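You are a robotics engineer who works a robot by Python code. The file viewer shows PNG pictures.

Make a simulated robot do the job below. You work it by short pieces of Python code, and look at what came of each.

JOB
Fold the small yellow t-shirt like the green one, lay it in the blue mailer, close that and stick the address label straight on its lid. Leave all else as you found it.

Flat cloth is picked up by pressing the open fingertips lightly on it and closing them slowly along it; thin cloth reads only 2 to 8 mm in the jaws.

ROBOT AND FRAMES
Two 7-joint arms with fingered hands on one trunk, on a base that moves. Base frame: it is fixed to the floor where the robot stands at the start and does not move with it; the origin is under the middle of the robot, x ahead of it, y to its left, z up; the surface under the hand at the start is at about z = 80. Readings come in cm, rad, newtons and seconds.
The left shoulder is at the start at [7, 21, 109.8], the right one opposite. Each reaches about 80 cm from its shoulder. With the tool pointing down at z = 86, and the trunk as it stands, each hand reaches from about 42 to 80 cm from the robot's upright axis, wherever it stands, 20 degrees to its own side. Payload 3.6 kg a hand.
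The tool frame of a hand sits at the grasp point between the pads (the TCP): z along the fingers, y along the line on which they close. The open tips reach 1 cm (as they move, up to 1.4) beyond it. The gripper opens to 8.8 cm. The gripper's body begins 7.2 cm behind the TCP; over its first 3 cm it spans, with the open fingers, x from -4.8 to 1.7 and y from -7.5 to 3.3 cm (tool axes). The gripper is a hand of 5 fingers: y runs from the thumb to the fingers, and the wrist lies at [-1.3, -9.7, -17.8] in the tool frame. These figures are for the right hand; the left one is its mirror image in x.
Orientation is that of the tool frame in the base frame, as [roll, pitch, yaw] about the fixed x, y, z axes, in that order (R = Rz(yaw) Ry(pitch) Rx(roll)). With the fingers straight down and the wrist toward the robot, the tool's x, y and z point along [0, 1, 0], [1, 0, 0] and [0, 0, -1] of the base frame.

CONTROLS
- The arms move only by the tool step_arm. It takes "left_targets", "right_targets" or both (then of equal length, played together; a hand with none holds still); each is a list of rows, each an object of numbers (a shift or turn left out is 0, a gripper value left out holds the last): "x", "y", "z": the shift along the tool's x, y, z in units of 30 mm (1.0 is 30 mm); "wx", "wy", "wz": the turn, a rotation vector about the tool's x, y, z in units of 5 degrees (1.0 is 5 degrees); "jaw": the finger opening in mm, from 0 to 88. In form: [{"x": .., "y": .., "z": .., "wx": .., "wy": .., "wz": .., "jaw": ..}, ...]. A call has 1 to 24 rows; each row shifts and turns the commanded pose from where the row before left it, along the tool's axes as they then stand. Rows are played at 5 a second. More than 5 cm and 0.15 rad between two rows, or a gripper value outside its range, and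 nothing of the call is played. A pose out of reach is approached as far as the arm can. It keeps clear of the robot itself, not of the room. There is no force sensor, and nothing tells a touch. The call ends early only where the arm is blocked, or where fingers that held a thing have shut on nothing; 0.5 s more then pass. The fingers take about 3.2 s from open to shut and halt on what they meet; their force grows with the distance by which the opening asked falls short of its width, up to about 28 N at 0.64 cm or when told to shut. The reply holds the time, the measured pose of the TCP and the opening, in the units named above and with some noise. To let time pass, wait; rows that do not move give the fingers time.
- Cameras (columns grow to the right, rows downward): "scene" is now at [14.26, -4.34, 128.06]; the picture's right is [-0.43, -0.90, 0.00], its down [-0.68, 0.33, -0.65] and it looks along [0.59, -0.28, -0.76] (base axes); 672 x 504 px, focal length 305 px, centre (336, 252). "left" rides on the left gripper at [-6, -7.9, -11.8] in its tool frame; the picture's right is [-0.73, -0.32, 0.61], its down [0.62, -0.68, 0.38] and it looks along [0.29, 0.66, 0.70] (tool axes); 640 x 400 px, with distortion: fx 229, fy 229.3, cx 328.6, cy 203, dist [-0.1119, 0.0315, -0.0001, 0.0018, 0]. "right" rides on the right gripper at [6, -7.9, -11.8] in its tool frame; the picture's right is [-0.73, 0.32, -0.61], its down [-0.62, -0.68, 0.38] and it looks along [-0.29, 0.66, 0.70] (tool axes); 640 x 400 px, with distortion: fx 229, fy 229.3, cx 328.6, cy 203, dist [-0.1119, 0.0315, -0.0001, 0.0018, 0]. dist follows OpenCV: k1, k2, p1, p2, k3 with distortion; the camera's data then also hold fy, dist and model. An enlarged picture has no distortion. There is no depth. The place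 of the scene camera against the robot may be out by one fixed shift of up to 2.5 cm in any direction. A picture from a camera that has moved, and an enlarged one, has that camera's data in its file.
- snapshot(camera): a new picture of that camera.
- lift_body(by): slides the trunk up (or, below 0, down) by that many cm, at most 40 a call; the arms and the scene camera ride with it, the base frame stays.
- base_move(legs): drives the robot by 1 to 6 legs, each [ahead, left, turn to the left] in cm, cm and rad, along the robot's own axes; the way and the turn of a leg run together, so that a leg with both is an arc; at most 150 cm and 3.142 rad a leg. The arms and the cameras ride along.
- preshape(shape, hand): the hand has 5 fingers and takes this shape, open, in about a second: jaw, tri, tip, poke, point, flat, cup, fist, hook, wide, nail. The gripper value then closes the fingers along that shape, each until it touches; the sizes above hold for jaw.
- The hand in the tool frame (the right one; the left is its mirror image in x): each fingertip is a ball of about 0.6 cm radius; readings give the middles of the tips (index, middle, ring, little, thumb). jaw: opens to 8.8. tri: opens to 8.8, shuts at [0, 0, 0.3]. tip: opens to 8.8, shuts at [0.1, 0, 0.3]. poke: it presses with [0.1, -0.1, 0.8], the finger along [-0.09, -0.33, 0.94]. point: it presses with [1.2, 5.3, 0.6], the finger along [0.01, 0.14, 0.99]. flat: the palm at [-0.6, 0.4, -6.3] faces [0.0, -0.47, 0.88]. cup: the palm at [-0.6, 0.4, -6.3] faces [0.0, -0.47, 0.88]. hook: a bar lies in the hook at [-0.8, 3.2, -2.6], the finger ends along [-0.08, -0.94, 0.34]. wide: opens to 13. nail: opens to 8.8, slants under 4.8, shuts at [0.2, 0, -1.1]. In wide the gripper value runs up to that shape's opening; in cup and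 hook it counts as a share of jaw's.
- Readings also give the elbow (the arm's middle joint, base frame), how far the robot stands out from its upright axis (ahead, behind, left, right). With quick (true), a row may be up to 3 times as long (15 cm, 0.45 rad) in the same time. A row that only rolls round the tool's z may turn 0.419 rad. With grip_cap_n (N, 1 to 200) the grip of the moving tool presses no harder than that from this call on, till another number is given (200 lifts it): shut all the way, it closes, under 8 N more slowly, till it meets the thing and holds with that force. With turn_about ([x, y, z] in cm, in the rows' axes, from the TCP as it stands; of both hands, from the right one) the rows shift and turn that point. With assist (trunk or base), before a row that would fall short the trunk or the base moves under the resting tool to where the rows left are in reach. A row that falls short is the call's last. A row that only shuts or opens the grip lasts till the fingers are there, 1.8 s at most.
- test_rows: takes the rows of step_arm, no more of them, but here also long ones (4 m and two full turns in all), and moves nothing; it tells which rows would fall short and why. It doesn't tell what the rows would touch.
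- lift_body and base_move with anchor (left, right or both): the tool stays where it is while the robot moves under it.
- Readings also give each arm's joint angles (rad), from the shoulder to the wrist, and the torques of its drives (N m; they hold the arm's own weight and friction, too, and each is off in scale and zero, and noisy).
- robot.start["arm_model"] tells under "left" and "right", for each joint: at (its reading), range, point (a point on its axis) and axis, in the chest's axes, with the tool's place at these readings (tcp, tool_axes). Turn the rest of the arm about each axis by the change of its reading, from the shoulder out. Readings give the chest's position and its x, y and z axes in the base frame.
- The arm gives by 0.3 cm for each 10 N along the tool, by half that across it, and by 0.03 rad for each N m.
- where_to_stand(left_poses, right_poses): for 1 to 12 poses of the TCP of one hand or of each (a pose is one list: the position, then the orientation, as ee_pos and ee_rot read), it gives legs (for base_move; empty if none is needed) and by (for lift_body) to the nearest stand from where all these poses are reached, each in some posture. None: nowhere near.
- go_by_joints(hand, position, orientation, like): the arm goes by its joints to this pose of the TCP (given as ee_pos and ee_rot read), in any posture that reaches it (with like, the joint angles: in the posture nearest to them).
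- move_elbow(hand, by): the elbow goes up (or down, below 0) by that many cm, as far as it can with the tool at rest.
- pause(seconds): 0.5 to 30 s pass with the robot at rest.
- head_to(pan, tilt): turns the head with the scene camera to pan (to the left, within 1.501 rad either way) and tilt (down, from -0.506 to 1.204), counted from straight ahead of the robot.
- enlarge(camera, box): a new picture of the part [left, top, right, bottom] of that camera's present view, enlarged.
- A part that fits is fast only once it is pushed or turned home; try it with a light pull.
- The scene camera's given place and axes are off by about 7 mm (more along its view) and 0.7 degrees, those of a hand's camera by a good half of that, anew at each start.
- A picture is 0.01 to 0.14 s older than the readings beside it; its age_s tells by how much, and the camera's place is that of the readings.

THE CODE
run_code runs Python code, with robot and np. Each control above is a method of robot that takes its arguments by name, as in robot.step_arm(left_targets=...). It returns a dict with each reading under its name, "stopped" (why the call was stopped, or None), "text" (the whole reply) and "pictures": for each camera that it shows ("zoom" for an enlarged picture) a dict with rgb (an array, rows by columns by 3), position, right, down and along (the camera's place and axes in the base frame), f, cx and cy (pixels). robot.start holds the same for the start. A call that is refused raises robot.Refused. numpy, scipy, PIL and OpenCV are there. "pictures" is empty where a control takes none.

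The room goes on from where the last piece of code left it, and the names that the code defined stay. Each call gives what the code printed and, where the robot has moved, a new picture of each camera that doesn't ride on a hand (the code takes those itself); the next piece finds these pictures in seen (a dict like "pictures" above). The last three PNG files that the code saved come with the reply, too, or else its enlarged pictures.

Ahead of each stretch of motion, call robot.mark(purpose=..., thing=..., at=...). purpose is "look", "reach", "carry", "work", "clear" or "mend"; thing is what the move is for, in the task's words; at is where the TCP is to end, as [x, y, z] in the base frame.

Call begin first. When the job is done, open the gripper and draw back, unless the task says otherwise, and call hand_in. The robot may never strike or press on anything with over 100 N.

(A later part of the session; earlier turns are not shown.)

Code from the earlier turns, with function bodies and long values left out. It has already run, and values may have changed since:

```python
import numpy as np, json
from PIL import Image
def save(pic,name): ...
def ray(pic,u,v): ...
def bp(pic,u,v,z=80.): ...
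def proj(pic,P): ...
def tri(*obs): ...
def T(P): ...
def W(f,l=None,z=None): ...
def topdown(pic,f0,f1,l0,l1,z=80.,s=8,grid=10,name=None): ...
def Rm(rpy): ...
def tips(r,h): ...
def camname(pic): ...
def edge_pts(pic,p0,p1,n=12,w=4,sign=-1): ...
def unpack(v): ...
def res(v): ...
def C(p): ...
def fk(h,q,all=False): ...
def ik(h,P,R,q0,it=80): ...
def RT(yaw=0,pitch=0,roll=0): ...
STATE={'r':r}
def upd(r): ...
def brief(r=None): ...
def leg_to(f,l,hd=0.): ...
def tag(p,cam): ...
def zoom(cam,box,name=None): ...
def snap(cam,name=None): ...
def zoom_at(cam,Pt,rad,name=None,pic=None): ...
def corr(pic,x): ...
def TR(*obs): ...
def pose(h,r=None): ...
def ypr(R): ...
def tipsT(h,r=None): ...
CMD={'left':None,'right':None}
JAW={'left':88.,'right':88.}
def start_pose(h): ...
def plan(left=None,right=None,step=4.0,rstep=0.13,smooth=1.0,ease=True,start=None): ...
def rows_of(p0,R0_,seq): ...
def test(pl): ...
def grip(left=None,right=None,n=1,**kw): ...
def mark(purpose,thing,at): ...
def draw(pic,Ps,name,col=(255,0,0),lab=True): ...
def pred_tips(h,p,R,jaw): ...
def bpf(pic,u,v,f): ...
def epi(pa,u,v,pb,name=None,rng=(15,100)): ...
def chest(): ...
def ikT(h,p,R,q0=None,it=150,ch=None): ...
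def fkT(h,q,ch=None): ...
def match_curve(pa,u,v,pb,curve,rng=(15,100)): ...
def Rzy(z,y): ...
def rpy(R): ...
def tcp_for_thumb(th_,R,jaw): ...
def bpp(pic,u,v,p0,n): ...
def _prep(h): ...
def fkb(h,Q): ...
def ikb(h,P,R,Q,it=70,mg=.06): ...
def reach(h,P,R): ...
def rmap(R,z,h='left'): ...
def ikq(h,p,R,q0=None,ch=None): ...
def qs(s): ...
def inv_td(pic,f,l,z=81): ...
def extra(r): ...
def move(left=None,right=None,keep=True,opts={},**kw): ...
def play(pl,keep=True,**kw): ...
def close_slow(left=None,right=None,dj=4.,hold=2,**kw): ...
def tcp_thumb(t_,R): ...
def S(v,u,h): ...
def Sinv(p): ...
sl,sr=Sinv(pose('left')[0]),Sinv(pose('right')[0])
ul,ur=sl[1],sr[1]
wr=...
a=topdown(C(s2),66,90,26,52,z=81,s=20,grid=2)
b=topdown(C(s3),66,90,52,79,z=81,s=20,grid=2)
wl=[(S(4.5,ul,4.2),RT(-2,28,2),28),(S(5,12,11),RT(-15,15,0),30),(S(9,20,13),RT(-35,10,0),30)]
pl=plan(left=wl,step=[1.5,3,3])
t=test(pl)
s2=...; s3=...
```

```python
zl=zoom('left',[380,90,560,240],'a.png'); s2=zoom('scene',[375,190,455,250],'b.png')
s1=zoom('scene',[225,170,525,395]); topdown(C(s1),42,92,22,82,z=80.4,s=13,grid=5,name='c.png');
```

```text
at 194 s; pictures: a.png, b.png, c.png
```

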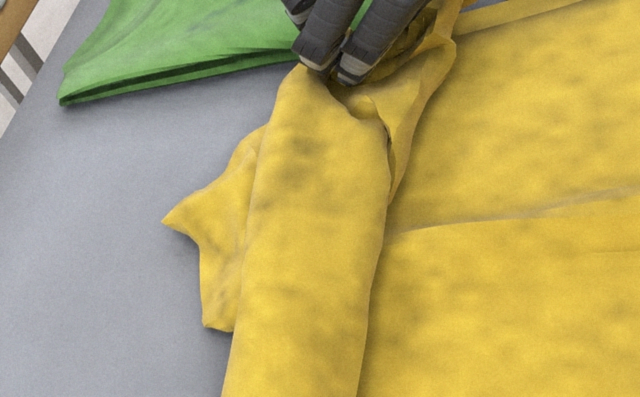

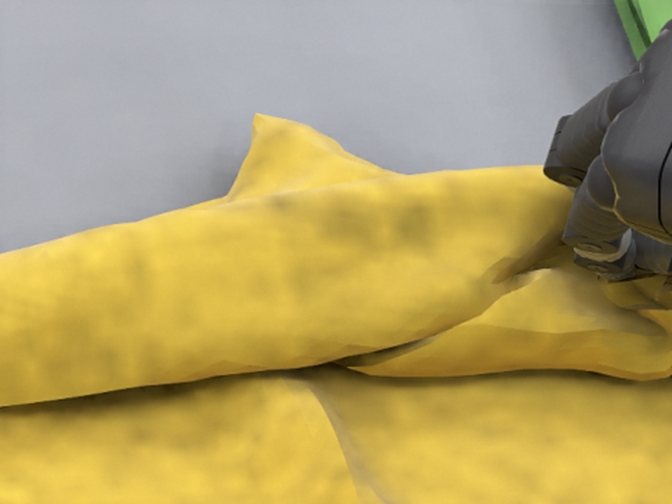

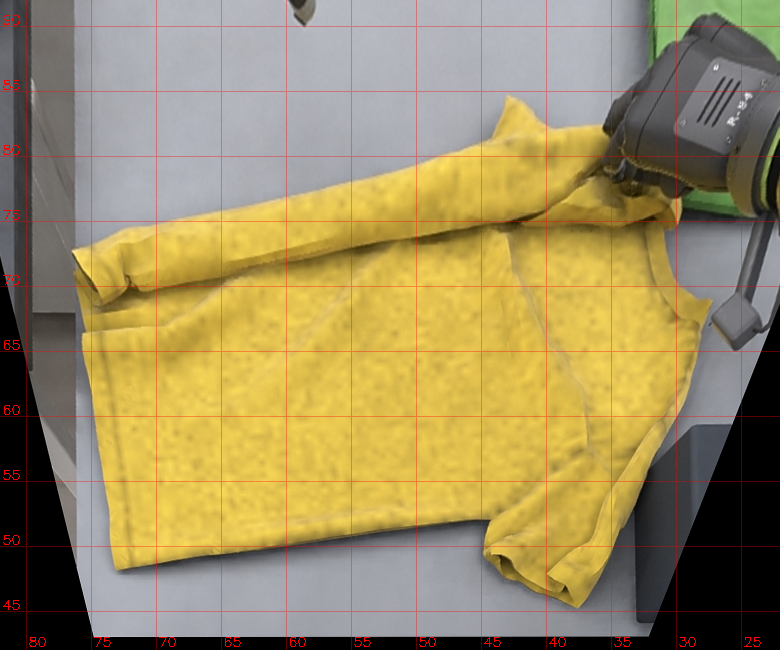

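```python
print('tip',TR((zl,162,222),(s2,256,113)))
for uv in[(162,222),(197,245),(203,325),(232,332),(225,170),(240,140),(266,124)]: print(uv,T(bp(C(zl),*uv,z=80.4)))
for uv in[(262,140),(250,200),(243,270),(233,335)]: print('roll',uv,match_curve(zl,*uv,s2,[(0,253),(130,222),(230,200),(400,176),(545,166)],rng=(10,50)))
for ch in[(np.array([15.3,58,109.7]),np.eye(3)),(np.array([17.8,52,109.7]),np.eye(3))]:
    print([(a,ikq('left',(82.5,43.5,81),RT(*a),ch=ch)[1]) for a in[(-90,0,5),(-70,0,5),(-45,0,0),(-20,0,0),(0,0,0),(-70,0,20)]])
```

```text
tip (array([83.67, 43.28, 81.25]), [0.01, 0.01])
(162, 222) [84.35 42.7  80.4 ]
(197, 245) [81.78 44.01 80.4 ]
(203, 325) [79.73 48.26 80.4 ]
(232, 332) [78.37 48.33 80.4 ]
(225, 170) [82.15 39.31 80.4 ]
(240, 140) [82.1  37.33 80.4 ]
(266, 124) [81.1 36.4 80.4]
roll (262, 140) (array([79.38, 39.65, 82.81]), array([433.46, 173.69]), np.float64(0.6))
roll (250, 200) (array([78.56, 43.19, 83.04]), array([299.74, 190.15]), np.float64(0.4))
roll (243, 270) (array([77.43, 46.82, 83.3 ]), array([160.77, 215.23]), np.float64(1.1))
roll (233, 335) (array([76.96, 49.51, 82.9 ]), array([ 53.33, 240.28]), np.float64(0.1))
[((-90, 0, 5), 4.71), ((-70, 0, 5), 2.82), ((-45, 0, 0), 1.68), ((-20, 0, 0), 1.23), ((0, 0, 0), 2.16), ((-70, 0, 20), 0.57)]
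[((-90, 0, 5), 1.42), ((-70, 0, 5), 0.0), ((-45, 0, 0), 0.0), ((-20, 0, 0), 0.0), ((0, 0, 0), 0.0), ((-70, 0, 20), 0.0)]
at 194 s; pictures: none, as the robot has not moved
```

```python
GL=np.array((81.0,42.6,80.95)); RLp=RT(-72,2,4)
mark('reach','yellow t-shirt, far sleeve',GL)
r=upd(robot.base_move(legs=[leg_to(17.5,52.0)],anchor='right')); extra(r); CMD.update(left=None,right=None); brief()
pl=plan(left=[(GL+[0,2,7.5],RT(-66,4,4),32),(GL+[0,0,3.8],RLp,32)],step=[2.5,1.8],rstep=.12); t=test(plan(left=[(GL+[0,2,7.5],RT(-66,4,4),32),(GL,RLp,32)]))
if 'every row is in reach' in t['text']:
    play(pl); brief(); zl=zoom('left',[220,120,480,340]); draw(zl,pred_tips('left',GL,RLp,32),'a.png'); s2=zoom('scene',[330,170,470,275]); draw(s2,pred_tips('left',GL,RLp,32),'b.png')
```

```text
t=195.7 stopped=None
 left: T=[80.03 50.95 92.95] grip=3.01 q=[ 1.86  0.39 -2.01  1.52  1.27 -0.57  0.81] elbow=[ 53.36  82.02 116.8 ]
 right: T=[76.99 34.42 82.64] grip=0.0 q=[ 1.02  0.96 -1.3   1.83  0.74 -0.53 -0.15] elbow=[41.96  7.36 99.9 ]
 base f,l=[17.34 51.75] head-TH=-0.004 chest z=109.63 headpt=[0.0, 0.85]
every row is in reach
left fingertips at the last pose, as now bent (base frame): [[90.7, 1.9, 80.7], [92.1, 1.7, 80.8], [93.6, 1.6, 81.2], [94.6, 1.3, 82.3], [91.7, 6.0, 80.7]]
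 left err=[ 0.08 -0.14  0.01] ang=0.3
t=198.5 stopped=None
 left: T=[81.08 42.46 84.76] grip=3.17 q=[ 1.48  0.03 -1.68  0.82  1.9  -0.81 -0.63] elbow=[ 55.39  70.92 106.6 ]
 right: T=[77.04 34.32 82.6 ] grip=0.0 q=[ 1.02  0.96 -1.3   1.83  0.74 -0.53 -0.15] elbow=[ 41.96   7.36 100.  ]
 base f,l=[17.34 51.75] head-TH=-0.004 chest z=109.63 headpt=[0.0, 0.85]
at 198 s; pictures: scene, a.png, b.png
```

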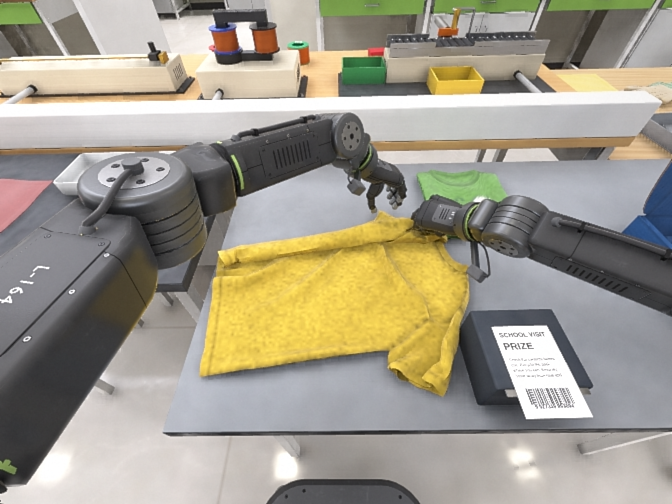

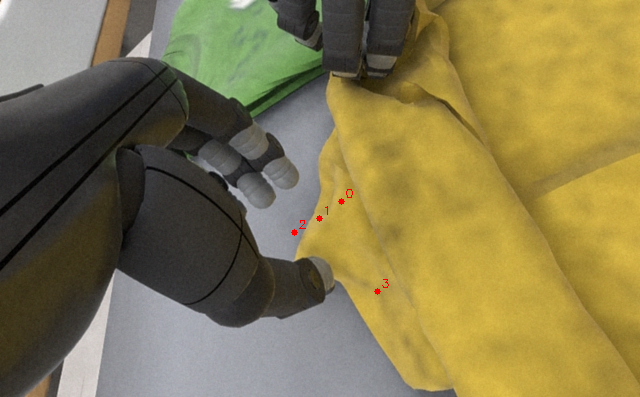

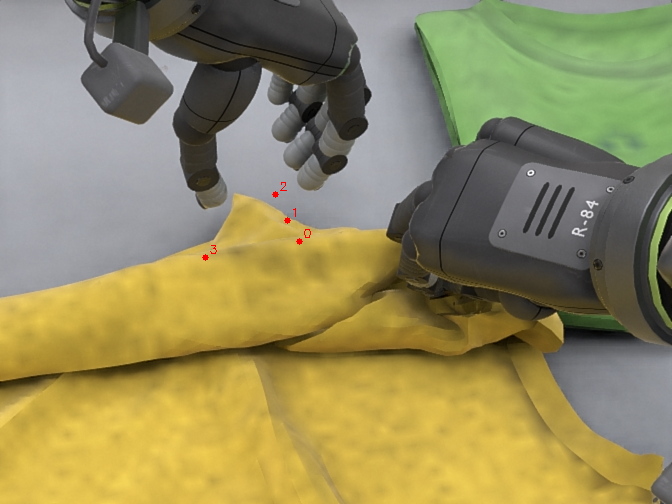

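```python
CMD['left']=(CMD['left'][0]+[.06,-.1,0],CMD['left'][1])
GL=np.array((80.7,42.9,80.9))
move(left=[(GL+[.2,0,1.4],RLp,32),(GL,RLp,32)],step=[1.2,.8],smooth=.6); print(tipsT('left'))
close_slow(left=0,dj=4.5,hold=2); print(tipsT('left'))
zl=zoom('left',[220,120,480,340],'a.png')
```

```text
left err=[0.03 0.04 0.2 ] ang=0.2
[[81.04 40.69 80.89]
 [82.28 41.1  80.97]
 [83.65 41.58 81.39]
 [84.79 41.76 82.46]
 [80.1  45.01 80.81]]
closed None [('left', 0.52, [[-0.61, 1.21, 0.43], [0.89, 0.65, 0.2], [2.36, 0.38, 0.09], [3.63, 0.62, -0.96], [-0.17, 0.18, -0.24]])]
[[80.58 41.6  80.71]
 [81.81 42.61 81.02]
 [83.11 43.33 81.22]
 [84.31 43.51 82.37]
 [80.63 42.73 81.37]]
at 203 s; pictures: scene, a.png
```

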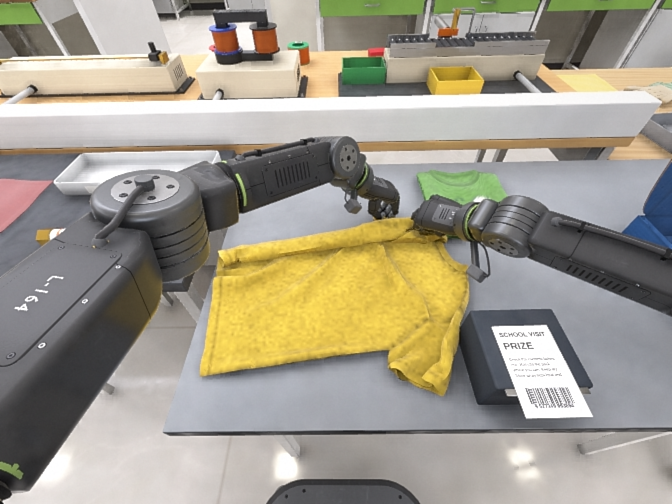

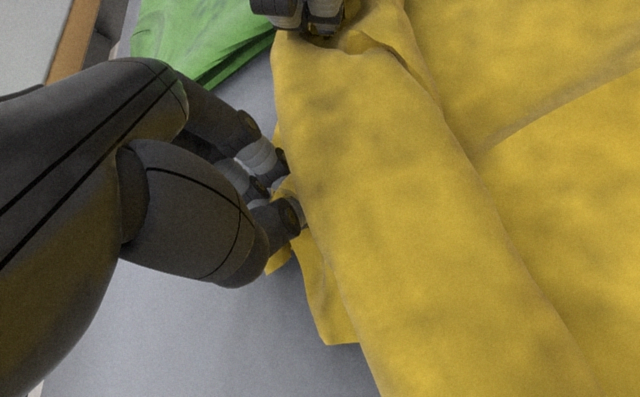

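```python
wl=[((83.5,44,84.5),RT(-70,3,12)),((87.5,44.5,89.5),RT(-65,5,25))]
wr=[((80.5,34.8,84),RT(65,10,-33)),((86,35.5,84.5),RT(65,10,-30))]
pl=plan(left=wl,right=wr,step=1.3); t=test(pl)
if 'every row is in reach' in t['text']:
    mark('mend','yellow t-shirt, pull the far sleeve and shoulder out of the pleat',wl[-1][0])
    play(pl); brief(); print(STATE['r']['right_fingertips'],STATE['r']['left_fingertips'])
    s1=zoom('scene',[185,150,505,390],'a.png'); Ra=snap('right','b.png'); La=snap('left','c.png')
```

```text
every row is in reach
left fingertips at the last pose, as now bent (base frame): [[97.7, 1.8, 88.8], [98.9, 2.4, 89.6], [100.2, 2.7, 90.2], [100.9, 2.6, 91.8], [97.8, 2.8, 89.4]]
right fingertips at the last pose, as now bent (base frame): [[93.5, -3.7, 83.9], [93.9, -4.7, 84.6], [94.1, -6.2, 85.6], [94.4, -6.8, 87.1], [93.0, -4.2, 84.5]]
 left err=[0.1  0.02 0.06] ang=0.4
 right err=[ 0.15  0.04 -0.08] ang=0.1
t=205.9 stopped=None
 left: T=[87.6  44.52 89.56] grip=0.34 q=[ 1.66  0.04 -1.93  0.91  1.62 -0.53 -0.28] elbow=[ 55.43  71.28 111.3 ]
 right: T=[86.15 35.54 84.42] grip=0.0 q=[ 1.24  0.71 -1.38  1.36  1.32 -0.52 -0.63] elbow=[ 48.4   12.93 101.9 ]
 base f,l=[17.34 51.75] head-TH=-0.004 chest z=109.62 headpt=[0.0, 0.85]
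[[0.7, 0.77, 0.41], [-0.67, 0.63, 0.31], [-2.29, 0.01, -0.02], [-3.53, 0.04, -1.01], [0.18, 0.16, -0.15]] [[-0.42, 1.17, 0.37], [0.88, 0.53, 0.12], [2.31, 0.26, 0.15], [3.44, 0.48, -1.04], [-0.17, 0.18, -0.24]]
at 206 s; pictures: scene, a.png, b.png, c.png
```

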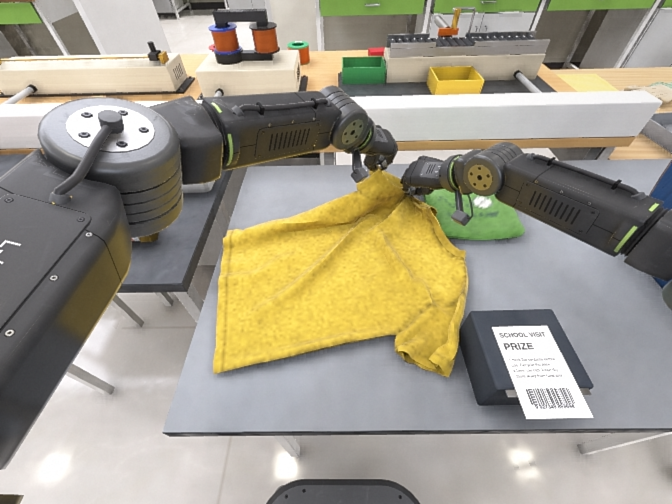

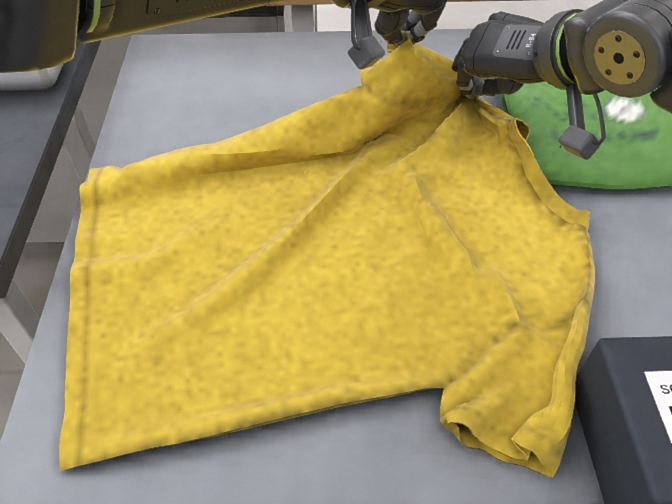

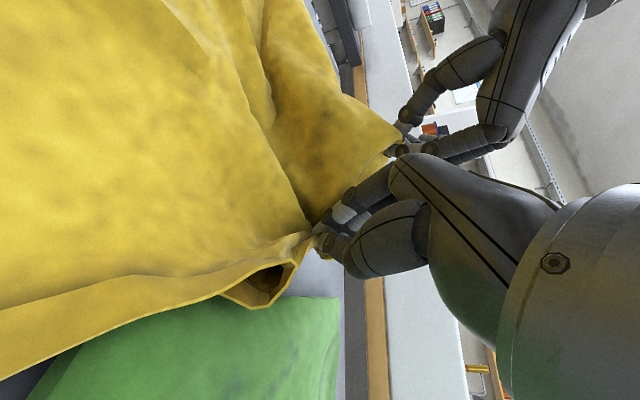

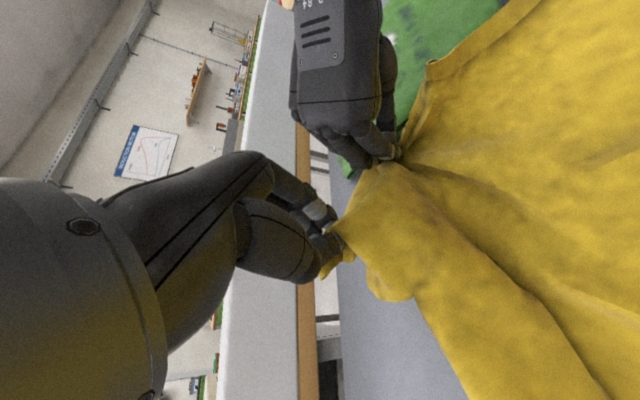

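```python
topdown(C(s1),42,95,22,82,z=80.4,s=13,grid=5,name='b.png');
s2=zoom('scene',[340,150,490,262],'a.png'); zl=zoom('left',[300,40,560,320],'c.png')
```

```text
at 206 s; pictures: b.png, a.png, c.png
```

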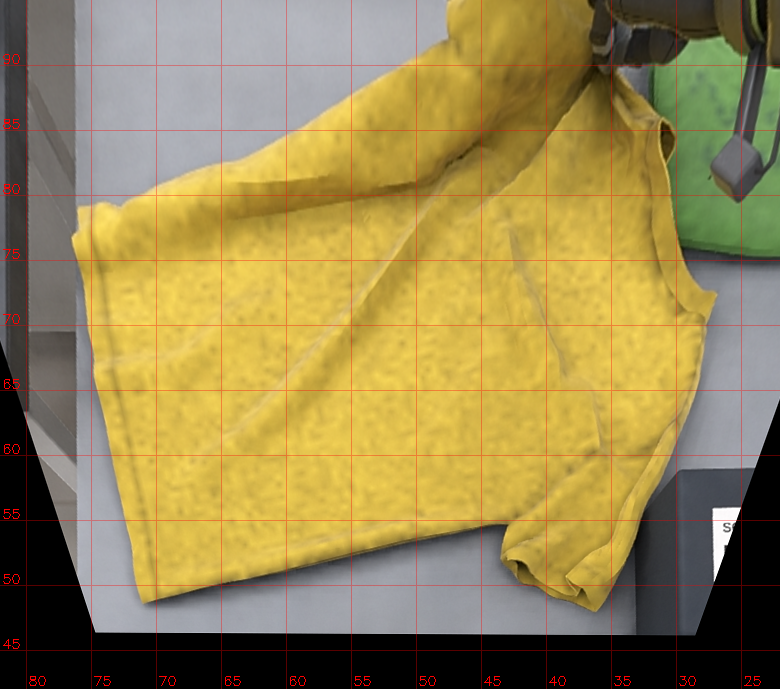

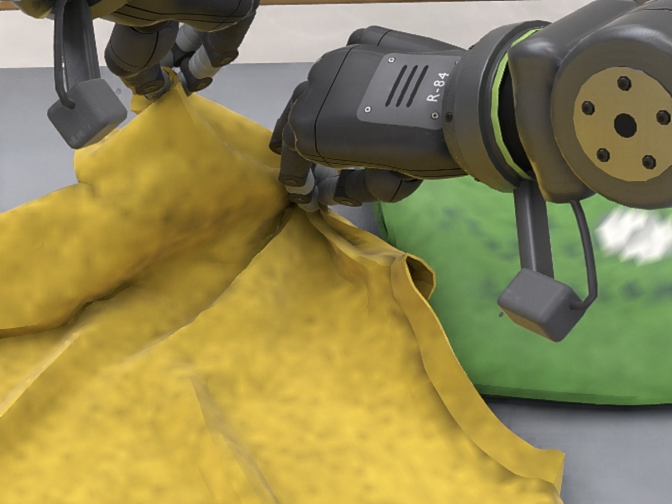

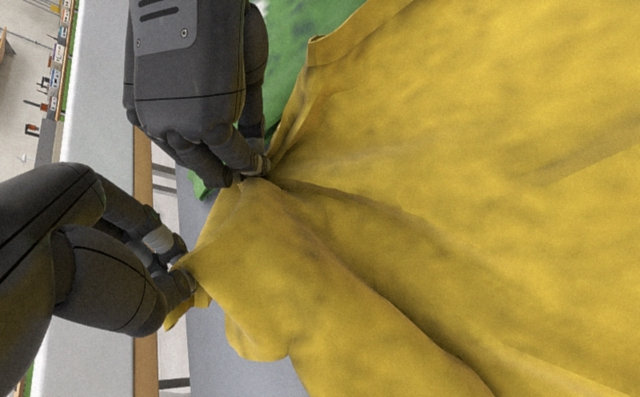

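```python
print('far collar',TR((s2,410,256),(zl,312,40)),'base',TR((s2,393,265),(zl,308,67)))
O=np.array([66.0,74.7]); U=np.array([.239,-.971]); V=np.array([.971,.239])
CMD['left']=(CMD['left'][0]+[.06,0,.03],CMD['left'][1]); CMD['right']=(CMD['right'][0]+[.1,.02,-.05],CMD['right'][1])
sl,sr=Sinv(pose('left')[0]),Sinv(pose('right')[0]); print(sl,sr)
wl=[(S(9.5,33.5,12),RT(-65,5,30)),(S(2.5,33.3,9.8),RT(-65,4,38)),(S(-2.2,33.3,4.5),RT(-65,3,42))]
wr=[(S(9.8,sr[1],3.8),RT(65,10,-30)),(S(9.2,sr[1],3.0),RT(65,10,-32)),(S(8.6,sr[1],2.5),RT(65,10,-33))]
pl=plan(left=wl,right=wr,step=2); t=test(pl)
if 'every row is in reach' in t['text']:
    mark('work','yellow t-shirt, fold the far side to the middle',wl[-1][0])
    play(pl); brief(); print(STATE['r']['right_fingertips'],STATE['r']['left_fingertips'])
    s1=zoom('scene',[185,150,505,390],'a.png'); Ra=snap('right','b.png'); La=snap('left','c.png')
```

```text
far collar (array([80.06, 33.14, 85.39]), [0.04, 0.04]) base (array([81.05, 33.38, 84.25]), [0.26, 0.26])
[13.76 34.46  9.56] [10.2  42.84  4.42]
every row is in reach
left fingertips at the last pose, as now bent (base frame): [[82.6, 6.0, 83.9], [83.4, 6.7, 85.0], [84.4, 7.0, 85.9], [84.6, 6.9, 87.6], [82.4, 7.0, 84.5]]
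right fingertips at the last pose, as now bent (base frame): [[91.9, -3.4, 82.0], [92.3, -4.4, 82.7], [92.5, -5.9, 83.8], [92.7, -6.4, 85.3], [91.4, -3.9, 82.6]]
 left err=[0.35 0.   0.18] ang=0.7
 right err=[-0.43  0.19 -0.01] ang=0.6
t=208.5 stopped=None
 left: T=[72.17 41.84 84.68] grip=0.0 q=[ 1.67  0.08 -2.04  1.72  0.46 -1.02  0.86] elbow=[ 55.51  72.75 111.3 ]
 right: T=[84.16 35.35 82.49] grip=0.0 q=[ 1.18  0.77 -1.39  1.47  1.12 -0.48 -0.49] elbow=[ 47.03  11.62 100.8 ]
 base f,l=[17.34 51.76] head-TH=-0.004 chest z=109.55 headpt=[0.0, 0.85]
[[0.7, 0.77, 0.41], [-0.54, 0.59, 0.36], [-2.29, 0.01, -0.02], [-3.53, 0.04, -1.01], [0.18, 0.16, -0.15]] [[-0.51, 1.73, 0.6], [0.87, -0.14, -0.01], [2.33, -0.01, 0.13], [3.53, 0.16, -1.03], [-0.54, 1.07, -0.31]]
at 209 s; pictures: scene, a.png, b.png, c.png
```

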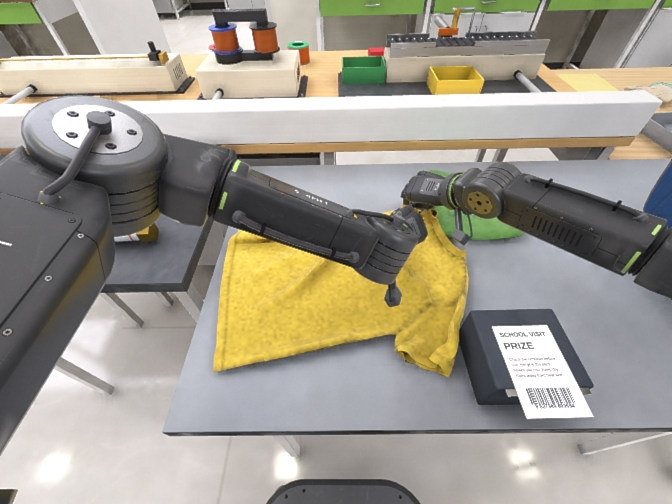

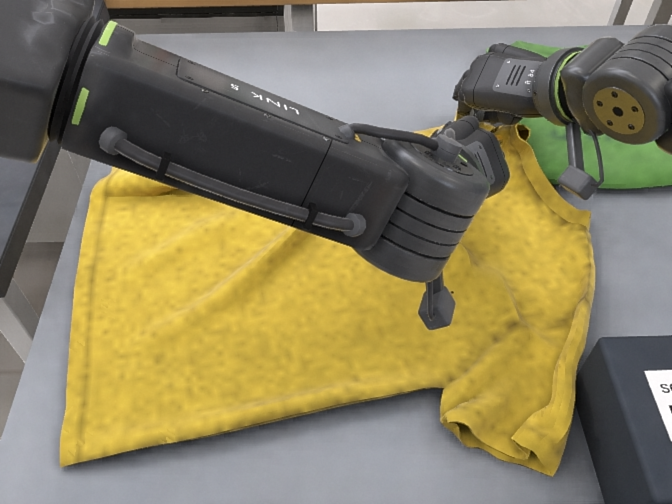

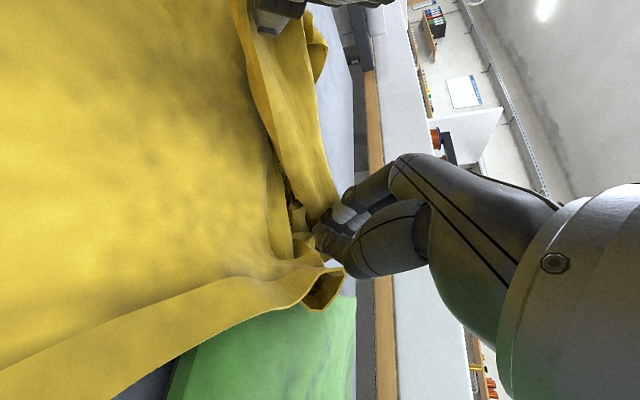

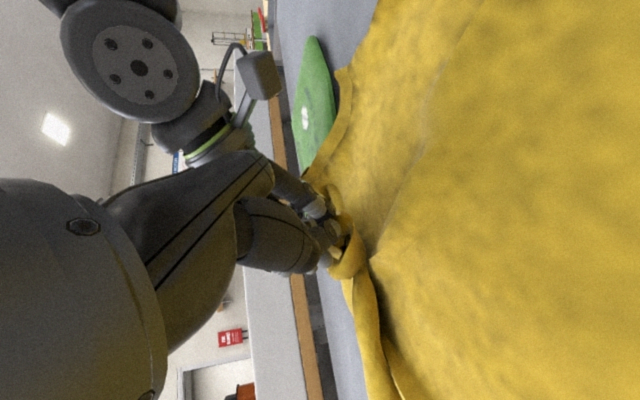

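```python
ps=snap('scene','s.png'); pl_=snap('left','l.png'); pr_=snap('right','r.png')
print(brief())
print(pose('left'),pose('right'))
print(tipsT('left'),tipsT('right'))
```

```text
t=208.5 stopped=None
 left: T=[72.17 41.84 84.68] grip=0.0 q=[ 1.67  0.08 -2.04  1.72  0.46 -1.02  0.86] elbow=[ 55.51  72.75 111.3 ]
 right: T=[84.16 35.35 82.49] grip=0.0 q=[ 1.18  0.77 -1.39  1.47  1.12 -0.48 -0.49] elbow=[ 47.03  11.62 100.8 ]
 base f,l=[17.34 51.76] head-TH=-0.004 chest z=109.55 headpt=[0.0, 0.85]
None
(array([72.17, 41.84, 84.68]), array([[ 0.65,  0.43,  0.63],
       [ 0.35, -0.9 ,  0.25],
       [ 0.67,  0.06, -0.74]])) (array([84.16, 35.35, 82.49]), array([[-0.73,  0.41,  0.55],
       [ 0.43,  0.9 , -0.09],
       [-0.54,  0.17, -0.83]]))
[[72.96 40.25 84.  ]
 [72.67 42.27 85.26]
 [73.77 42.71 86.15]
 [73.89 42.69 87.82]
 [72.09 40.61 84.61]] [[84.19 36.3  81.91]
 [84.99 35.61 82.58]
 [85.82 34.37 83.73]
 [86.18 33.96 85.22]
 [84.01 35.58 82.54]]
at 213 s; pictures: s.png, l.png, r.png
```

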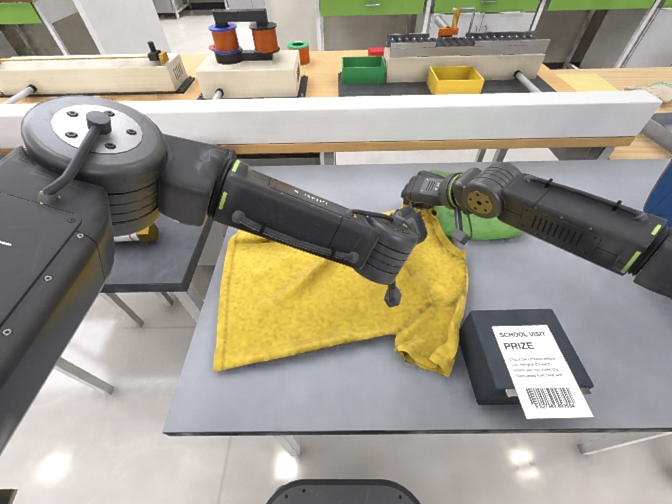

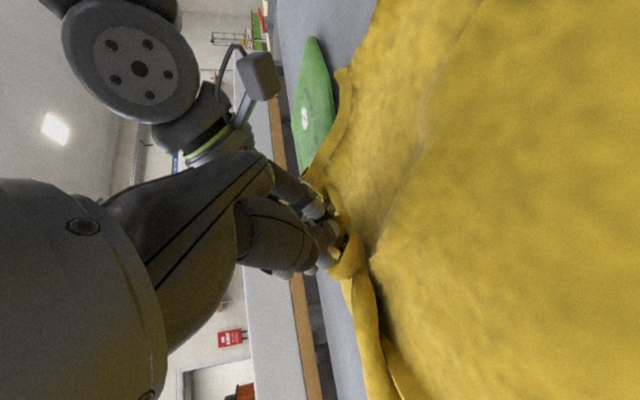

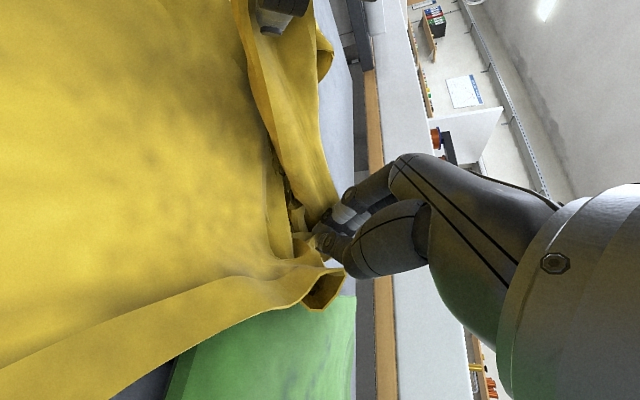

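```python
z1=zoom('scene',[200,150,500,400],'z1.png')
z2=zoom('right',[180,0,420,200],'z2.png')
z3=zoom('left',[250,150,490,400],'z3.png')
print(CMD,JAW)
```

```text
{'left': (array([71.82, 41.84, 84.5 ]), array([[ 0.66,  0.42,  0.62],
       [ 0.35, -0.91,  0.25],
       [ 0.67,  0.05, -0.74]])), 'right': (array([84.59, 35.16, 82.5 ]), array([[-0.72,  0.42,  0.56],
       [ 0.44,  0.89, -0.1 ],
       [-0.54,  0.17, -0.83]]))} {'left': 0.0, 'right': 0.0}
at 218 s; pictures: z1.png, z2.png, z3.png
```

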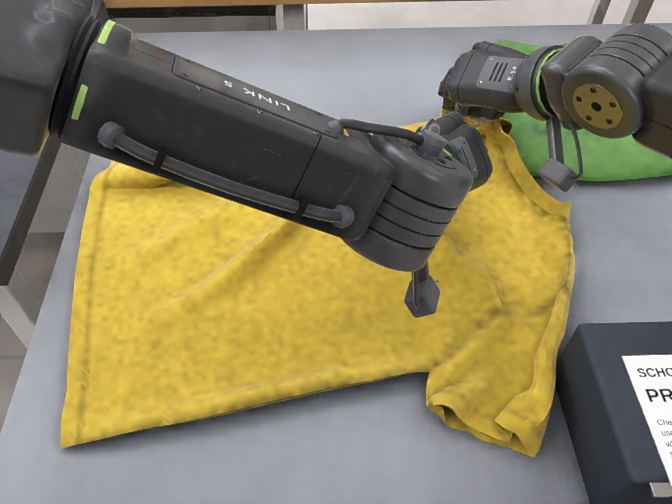

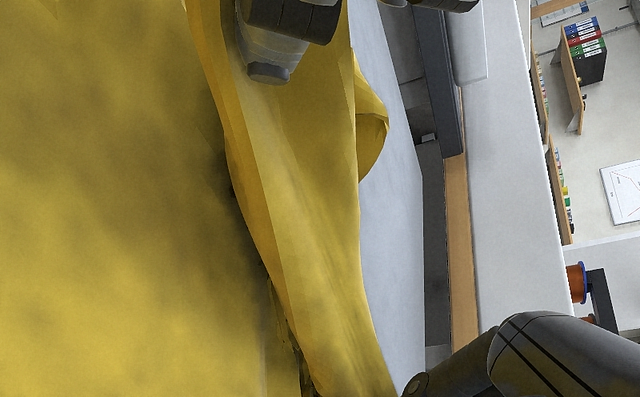

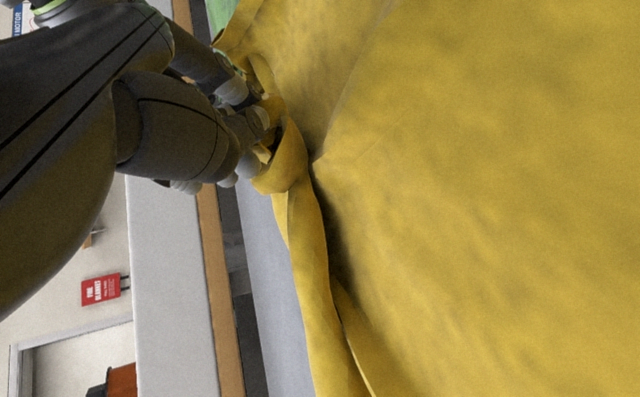

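```python
RL=CMD['left'][1]
mark('work','yellow t-shirt',(73.0,41.8,82.6))
move(left=[((73.0,41.8,82.6),RL,0)],step=2.0)
print(brief())
mark('clear','yellow t-shirt',(70,66,93))
grip(left=26)
pl=plan(left=[((72.3,42.0,84.5),RL,32),((70,45,90),RL,32),((70,66,93),RT(-40,5,20),32)],step=[1.5,3,4.5])
t=test(pl); print(t['text'][:300])
if 'every row is in reach' in t['text']:
    play(pl); brief()
ps=snap('scene','s.png'); pl_=snap('left','l.png'); z1=zoom('scene',[200,150,500,400],'z1.png')
```

```text
left err=[0.05 0.04 0.12] ang=0.4
t=218.7 stopped=None
 left: T=[73.05 41.84 82.72] grip=0.0 q=[ 1.62  0.07 -2.05  1.66  0.42 -0.98  0.85] elbow=[ 55.6   72.57 109.8 ]
 right: T=[84.36 35.22 82.43] grip=0.0 q=[ 1.18  0.76 -1.39  1.46  1.12 -0.48 -0.49] elbow=[ 47.07  11.76 100.8 ]
 base f,l=[17.34 51.76] head-TH=-0.004 chest z=109.55 headpt=[0.0, 0.85]
None
grip 2.5 0.0 None
every row is in reach
left fingertips at the last pose, as now bent (base frame): [[91.9, 28.0, 92.6], [93.1, 28.6, 93.1], [94.2, 29.2, 93.8], [94.9, 29.5, 95.4], [90.7, 31.7, 92.5]]
every row is in reach
left fingertips at the last pose, as now bent (base frame): [[91.9, 28.0, 92.6], [93.1, 28.6, 93.1], [94.2, 29.2, 93.8], [94.9, 29.5, 95.4], [90.7, 31.7, 92.5]]
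 left err=[-0.12  0.06  0.03] ang=0.2
t=223.2 stopped=None
 left: T=[69.88 66.06 93.03] grip=3.11 q=[ 1.93  0.89 -2.    2.17  0.89 -0.93  0.77] elbow=[ 45.22  95.1  116.  ]
 right: T=[84.59 35.18 82.54] grip=0.0 q=[ 1.18  0.76 -1.39  1.45  1.11 -0.47 -0.48] elbow=[ 47.16  11.8  100.8 ]
 base f,l=[17.34 51.76] head-TH=-0.004 chest z=109.62 headpt=[0.0, 0.85]
at 224 s; pictures: scene, s.png, l.png, z1.png
```

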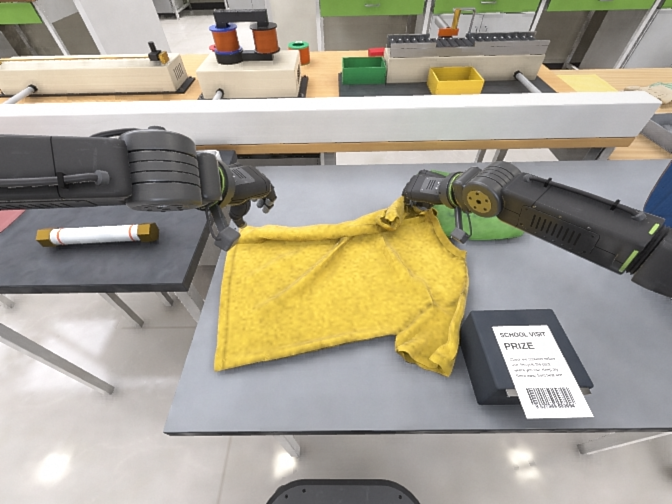

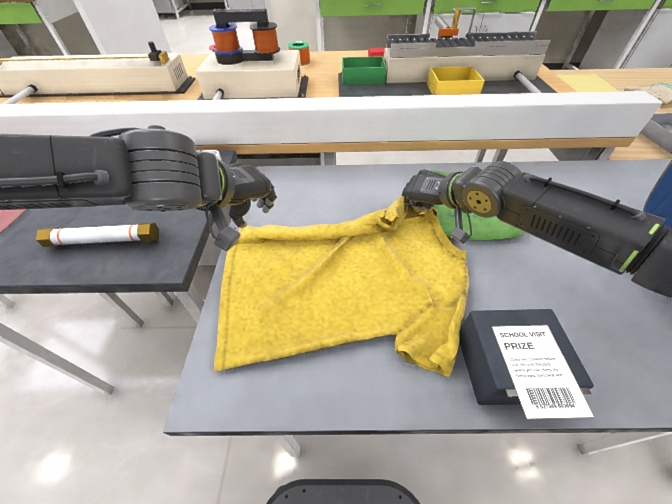

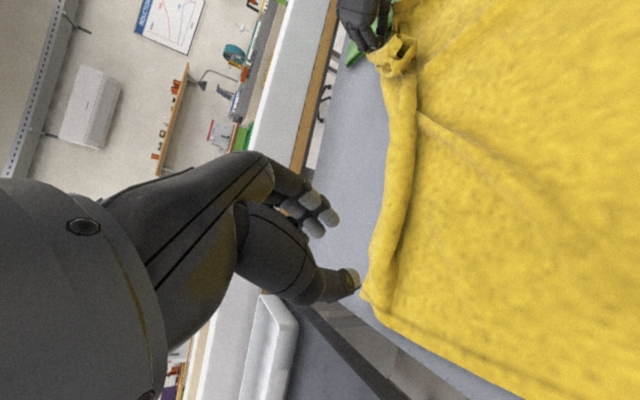

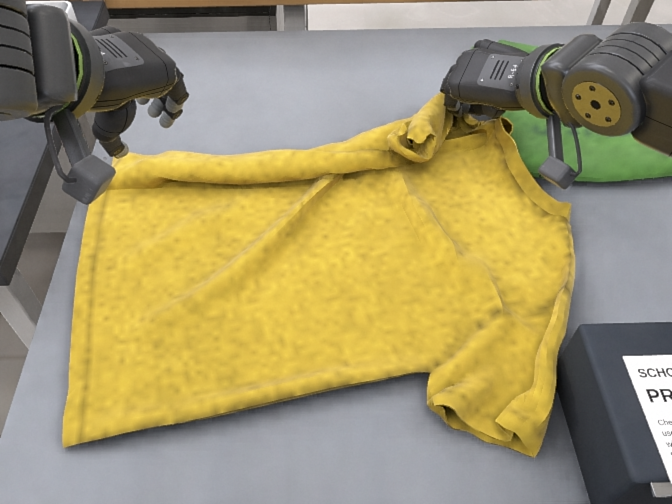

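```python
za=zoom('scene',[355,180,445,247],'z1.png')
zb=zoom('left',[320,0,480,100],'z2.png')
zc=zoom('left',[300,230,460,330],'z3.png')
```

```text
at 228 s; pictures: z1.png, z2.png, z3.png
```

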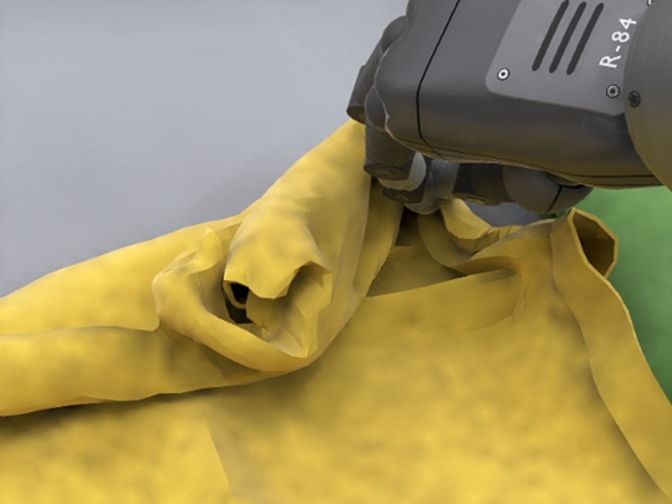

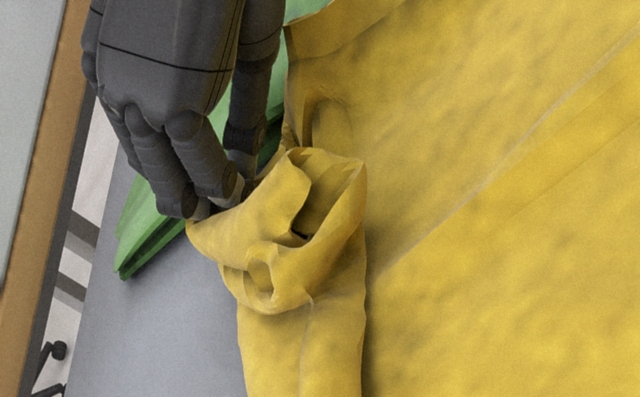

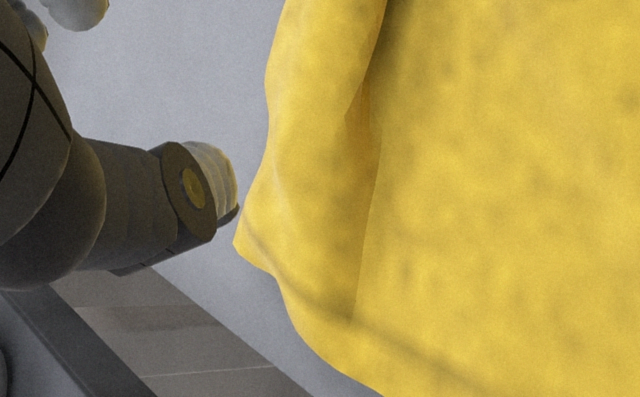

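```python
pr_=snap('right','r.png')
zr=zoom('right',[170,0,430,330],'z2.png')
zs=zoom('scene',[200,170,500,395])
im=topdown(C(zs),40,95,20,80,z=80.8,s=14,grid=5,name='td.png')
```

```text
at 229 s; pictures: r.png, z2.png, td.png
```

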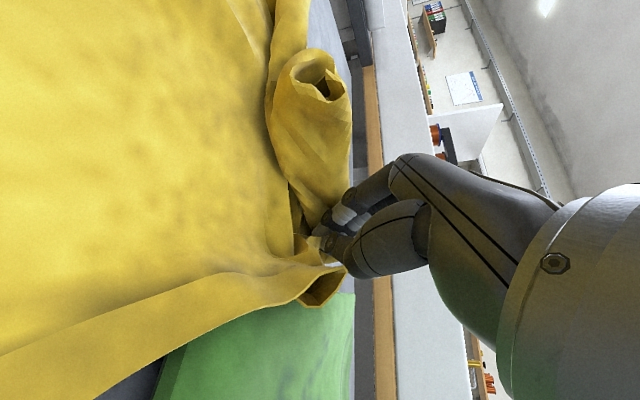

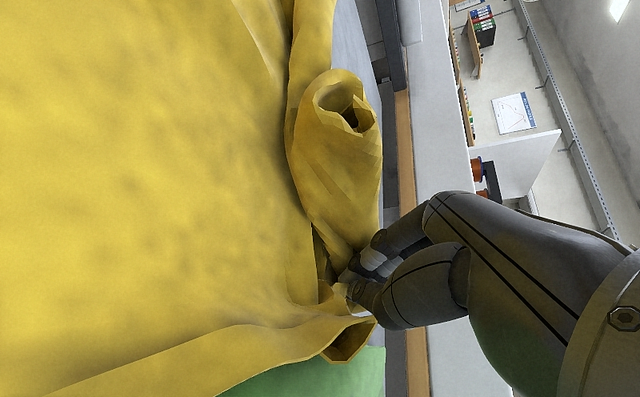

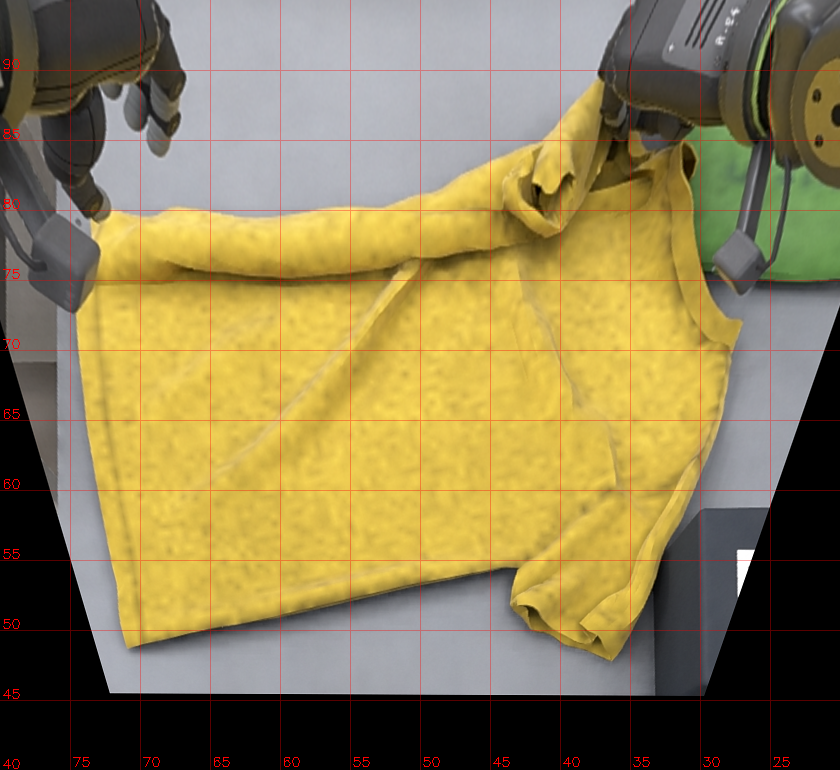

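```python
zh=zoom('scene',[215,205,295,265],'z1.png')
zl=zoom('left',[330,200,490,350],'z2.png')
print('sleeve tip',TR((za,325,268),(zb,362,160)))
print('sleeve inner',TR((za,228,282),(zb,292,234)))
print('curl',TR((za,212,232),(zb,250,245)))
print('armpit',TR((za,158,328),(zb,313,300)))
```

```text
sleeve tip (array([77.33, 40.12, 84.05]), [1.11, 1.11])
sleeve inner (array([78.17, 42.65, 84.35]), [0.01, 0.01])
curl (array([79.14, 43.08, 85.33]), [0.04, 0.04])
armpit (array([78.04, 44.43, 82.83]), [0.05, 0.05])
at 229 s; pictures: z1.png, z2.png
```

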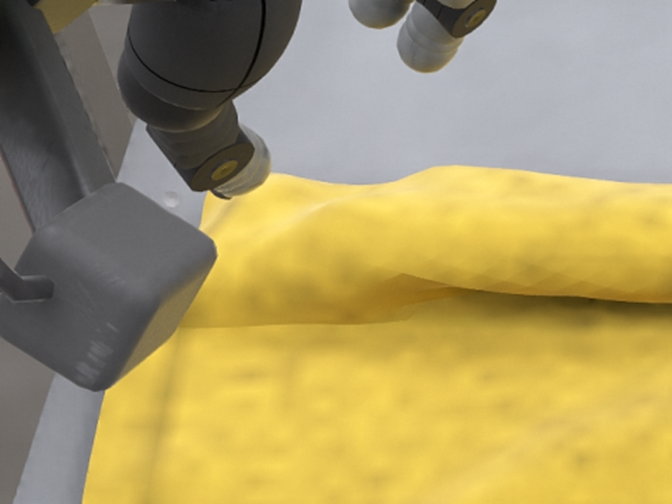

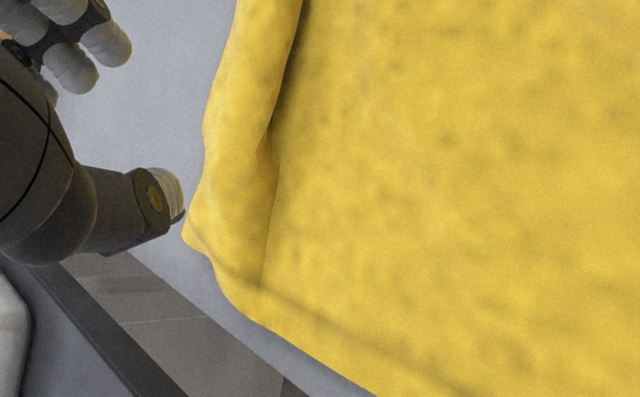

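```python
print('crease',TR((zh,180,328),(zl,262,288)))
for z in (80.3,81,82,83,84):
    P_=bp(C(zl),183,240,z); print(z,T(P_),proj(C(zh),P_))
print('ridge silhouette')
for (u,v) in [(203,140),(213,90),(233,30)]:
    print(match_curve(zl,u,v,zh,[(270,174),(320,183),(370,185),(410,172),(450,165),(520,172),(600,182),(670,184)]))
print('fold tip',TR((zh,402,274),(zl,268,142)))
print('hem top')
for z in (81,82,83,84):
    P_=bp(C(zl),212,263,z); print(z,T(P_),proj(C(zh),P_))
print(T(C(zl)['position']),T(C(zh)['position']))
```

```text
crease (array([75.01, 73.43, 80.37]), [0.03, 0.03])
80.3 [80.77 73.68 80.3 ] [[217.23 167.21]]
81 [79.98 73.37 81.  ] [[216.31 168.75]]
82 [78.86 72.91 82.  ] [[214.95 171.03]]
83 [77.74 72.46 83.  ] [[213.52 173.42]]
84 [76.62 72.01 84.  ] [[212.02 175.93]]
ridge silhouette
(array([72.51, 66.85, 87.66]), array([364.87, 184.79]), np.float64(0.4))
(array([77.8 , 65.36, 82.93]), array([502.05, 170.21]), np.float64(0.3))
(array([78.03, 62.32, 82.2 ]), array([630.51, 182.87]), np.float64(0.2))
fold tip (array([72.15, 66.53, 85.04]), [0.11, 0.11])
hem top
81 [77.66 73.52 81.  ] [[191.32 233.48]]
82 [76.65 73.06 82.  ] [[190.63 233.98]]
83 [75.65 72.6  83.  ] [[189.91 234.51]]
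84 [74.64 72.14 84.  ] [[189.15 235.07]]
[ 57.43  64.24 101.14] [ 32.53  51.85 126.72]
at 229 s; pictures: none, as the robot has not moved
```

```python
for (u,v) in [(270,174),(320,183),(370,185)]: print(T(bp(C(zh),u,v,80.5)))
Rg=RT(-85,2,0)
print(pred_tips('left',np.array([78.6,70.5,80.9]),Rg,30))
pl=plan(left=[((77,69.5,90),RT(-70,3,6),30),((78.6,70.5,86.5),Rg,30)],step=3)
t=test(pl); print(t['text'][:400])
pl2=plan(left=[((78.6,70.5,86.5),Rg,30),((78.6,70.5,80.9),Rg,30),((76,71,88),RT(-85,15,0),30),((69.5,71.5,83),RT(-80,35,0),30)],step=4)
t2=test(pl2); print(t2['text'][:400])
if 'every row is in reach' in t['text']:
    mark('reach','yellow t-shirt',(78.6,70.5,80.9))
    play(pl); brief()
    pl_=snap('left','l.png'); zl2=zoom_at('left',(78,71,81),7,'z2.png',pl_)
```

```text
[80.28 72.15 80.5 ]
[79.92 70.79 80.5 ]
[79.82 69.47 80.5 ]
[[78.29 68.35 80.62]
 [79.68 68.48 80.62]
 [81.07 68.61 80.97]
 [78.42 72.58 80.53]]
every row is in reach
left fingertips at the last pose, as now bent (base frame): [[99.9, 28.4, 86.1], [101.2, 27.9, 86.1], [102.5, 27.4, 86.4], [103.7, 26.9, 87.6], [101.9, 32.5, 86.0]]
every row is in reach
left fingertips at the last pose, as now bent (base frame): [[99.9, 28.4, 86.1], [101.2, 27.9, 86.1], [102.5, 27.4, 86.4], [103.7, 26.9, 87.6], [101.9, 32.5, 86.0]]
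every row is in reach
left fingertips at the last pose, as now bent (base frame): [[92.3, 33.3, 83.9], [93.6, 32.9, 83.9], [95.0, 32.6, 84.2], [96.4, 32.9, 85.2], [93.7, 36.8, 81.4]]
every row is in reach
left fingertips at the last pose, as now bent (base frame): [[92.3, 33.3, 83.9], [93.6, 32.9, 83.9], [95.0, 32.6, 84.2], [96.4, 32.9, 85.2], [93.7, 36.8, 81.4]]
 left err=[-0.11  0.01 -0.03] ang=0.3
t=231.4 stopped=None
 left: T=[78.49 70.51 86.47] grip=2.99 q=[ 1.55  0.66 -1.74  1.06  2.31 -1.14 -1.29] elbow=[ 50.86  89.46 108.7 ]
 right: T=[84.59 35.18 82.56] grip=0.0 q=[ 1.18  0.76 -1.39  1.45  1.11 -0.47 -0.48] elbow=[ 47.16  11.8  100.8 ]
 base f,l=[17.34 51.76] head-TH=-0.004 chest z=109.64 headpt=[0.0, 0.85]
at 231 s; pictures: scene, l.png, z2.png
```

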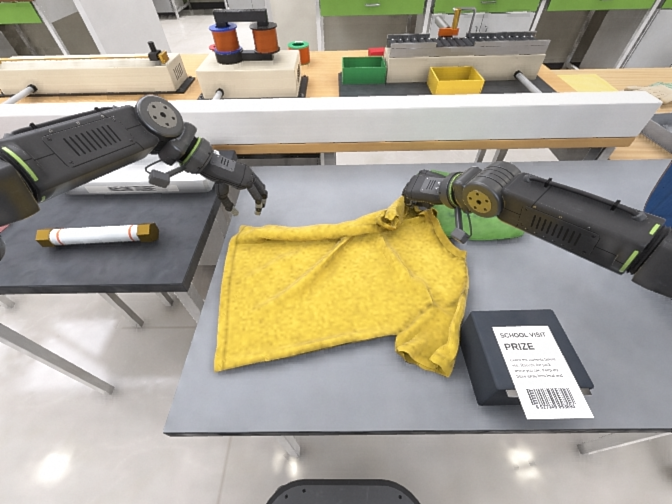

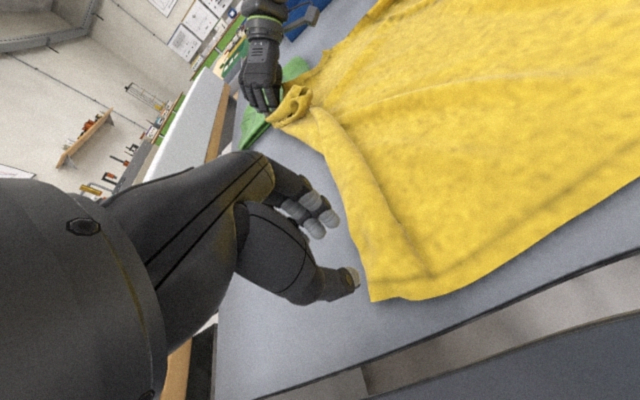

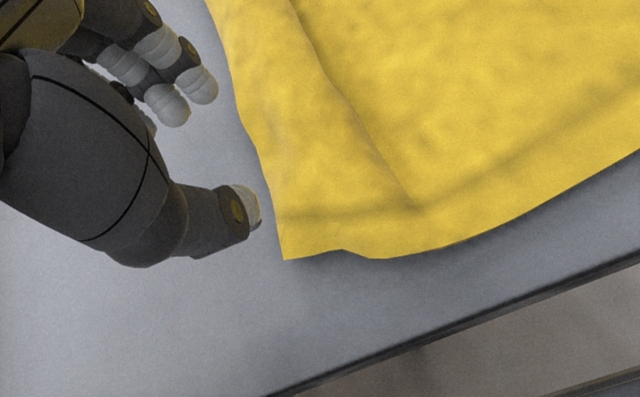

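```python
zh2=zoom('scene',[215,205,295,265],'z1.png')
zl3=zoom('left',[300,130,460,330],'z2.png')
print('corner',TR((zl,183,240),(zl2,283,261)))
print('ridge hem',TR((zl,209,259),(zl2,343,250)))
print('hem low',TR((zl,222,288),(zl2,378,259)))
```

```text
corner (array([79.8 , 73.16, 81.33]), [0.16, 0.16])
ridge hem (array([77.85, 73.46, 81.  ]), [0.06, 0.06])
hem low (array([76.78, 74.24, 81.  ]), [0.05, 0.05])
at 231 s; pictures: z1.png, z2.png
```

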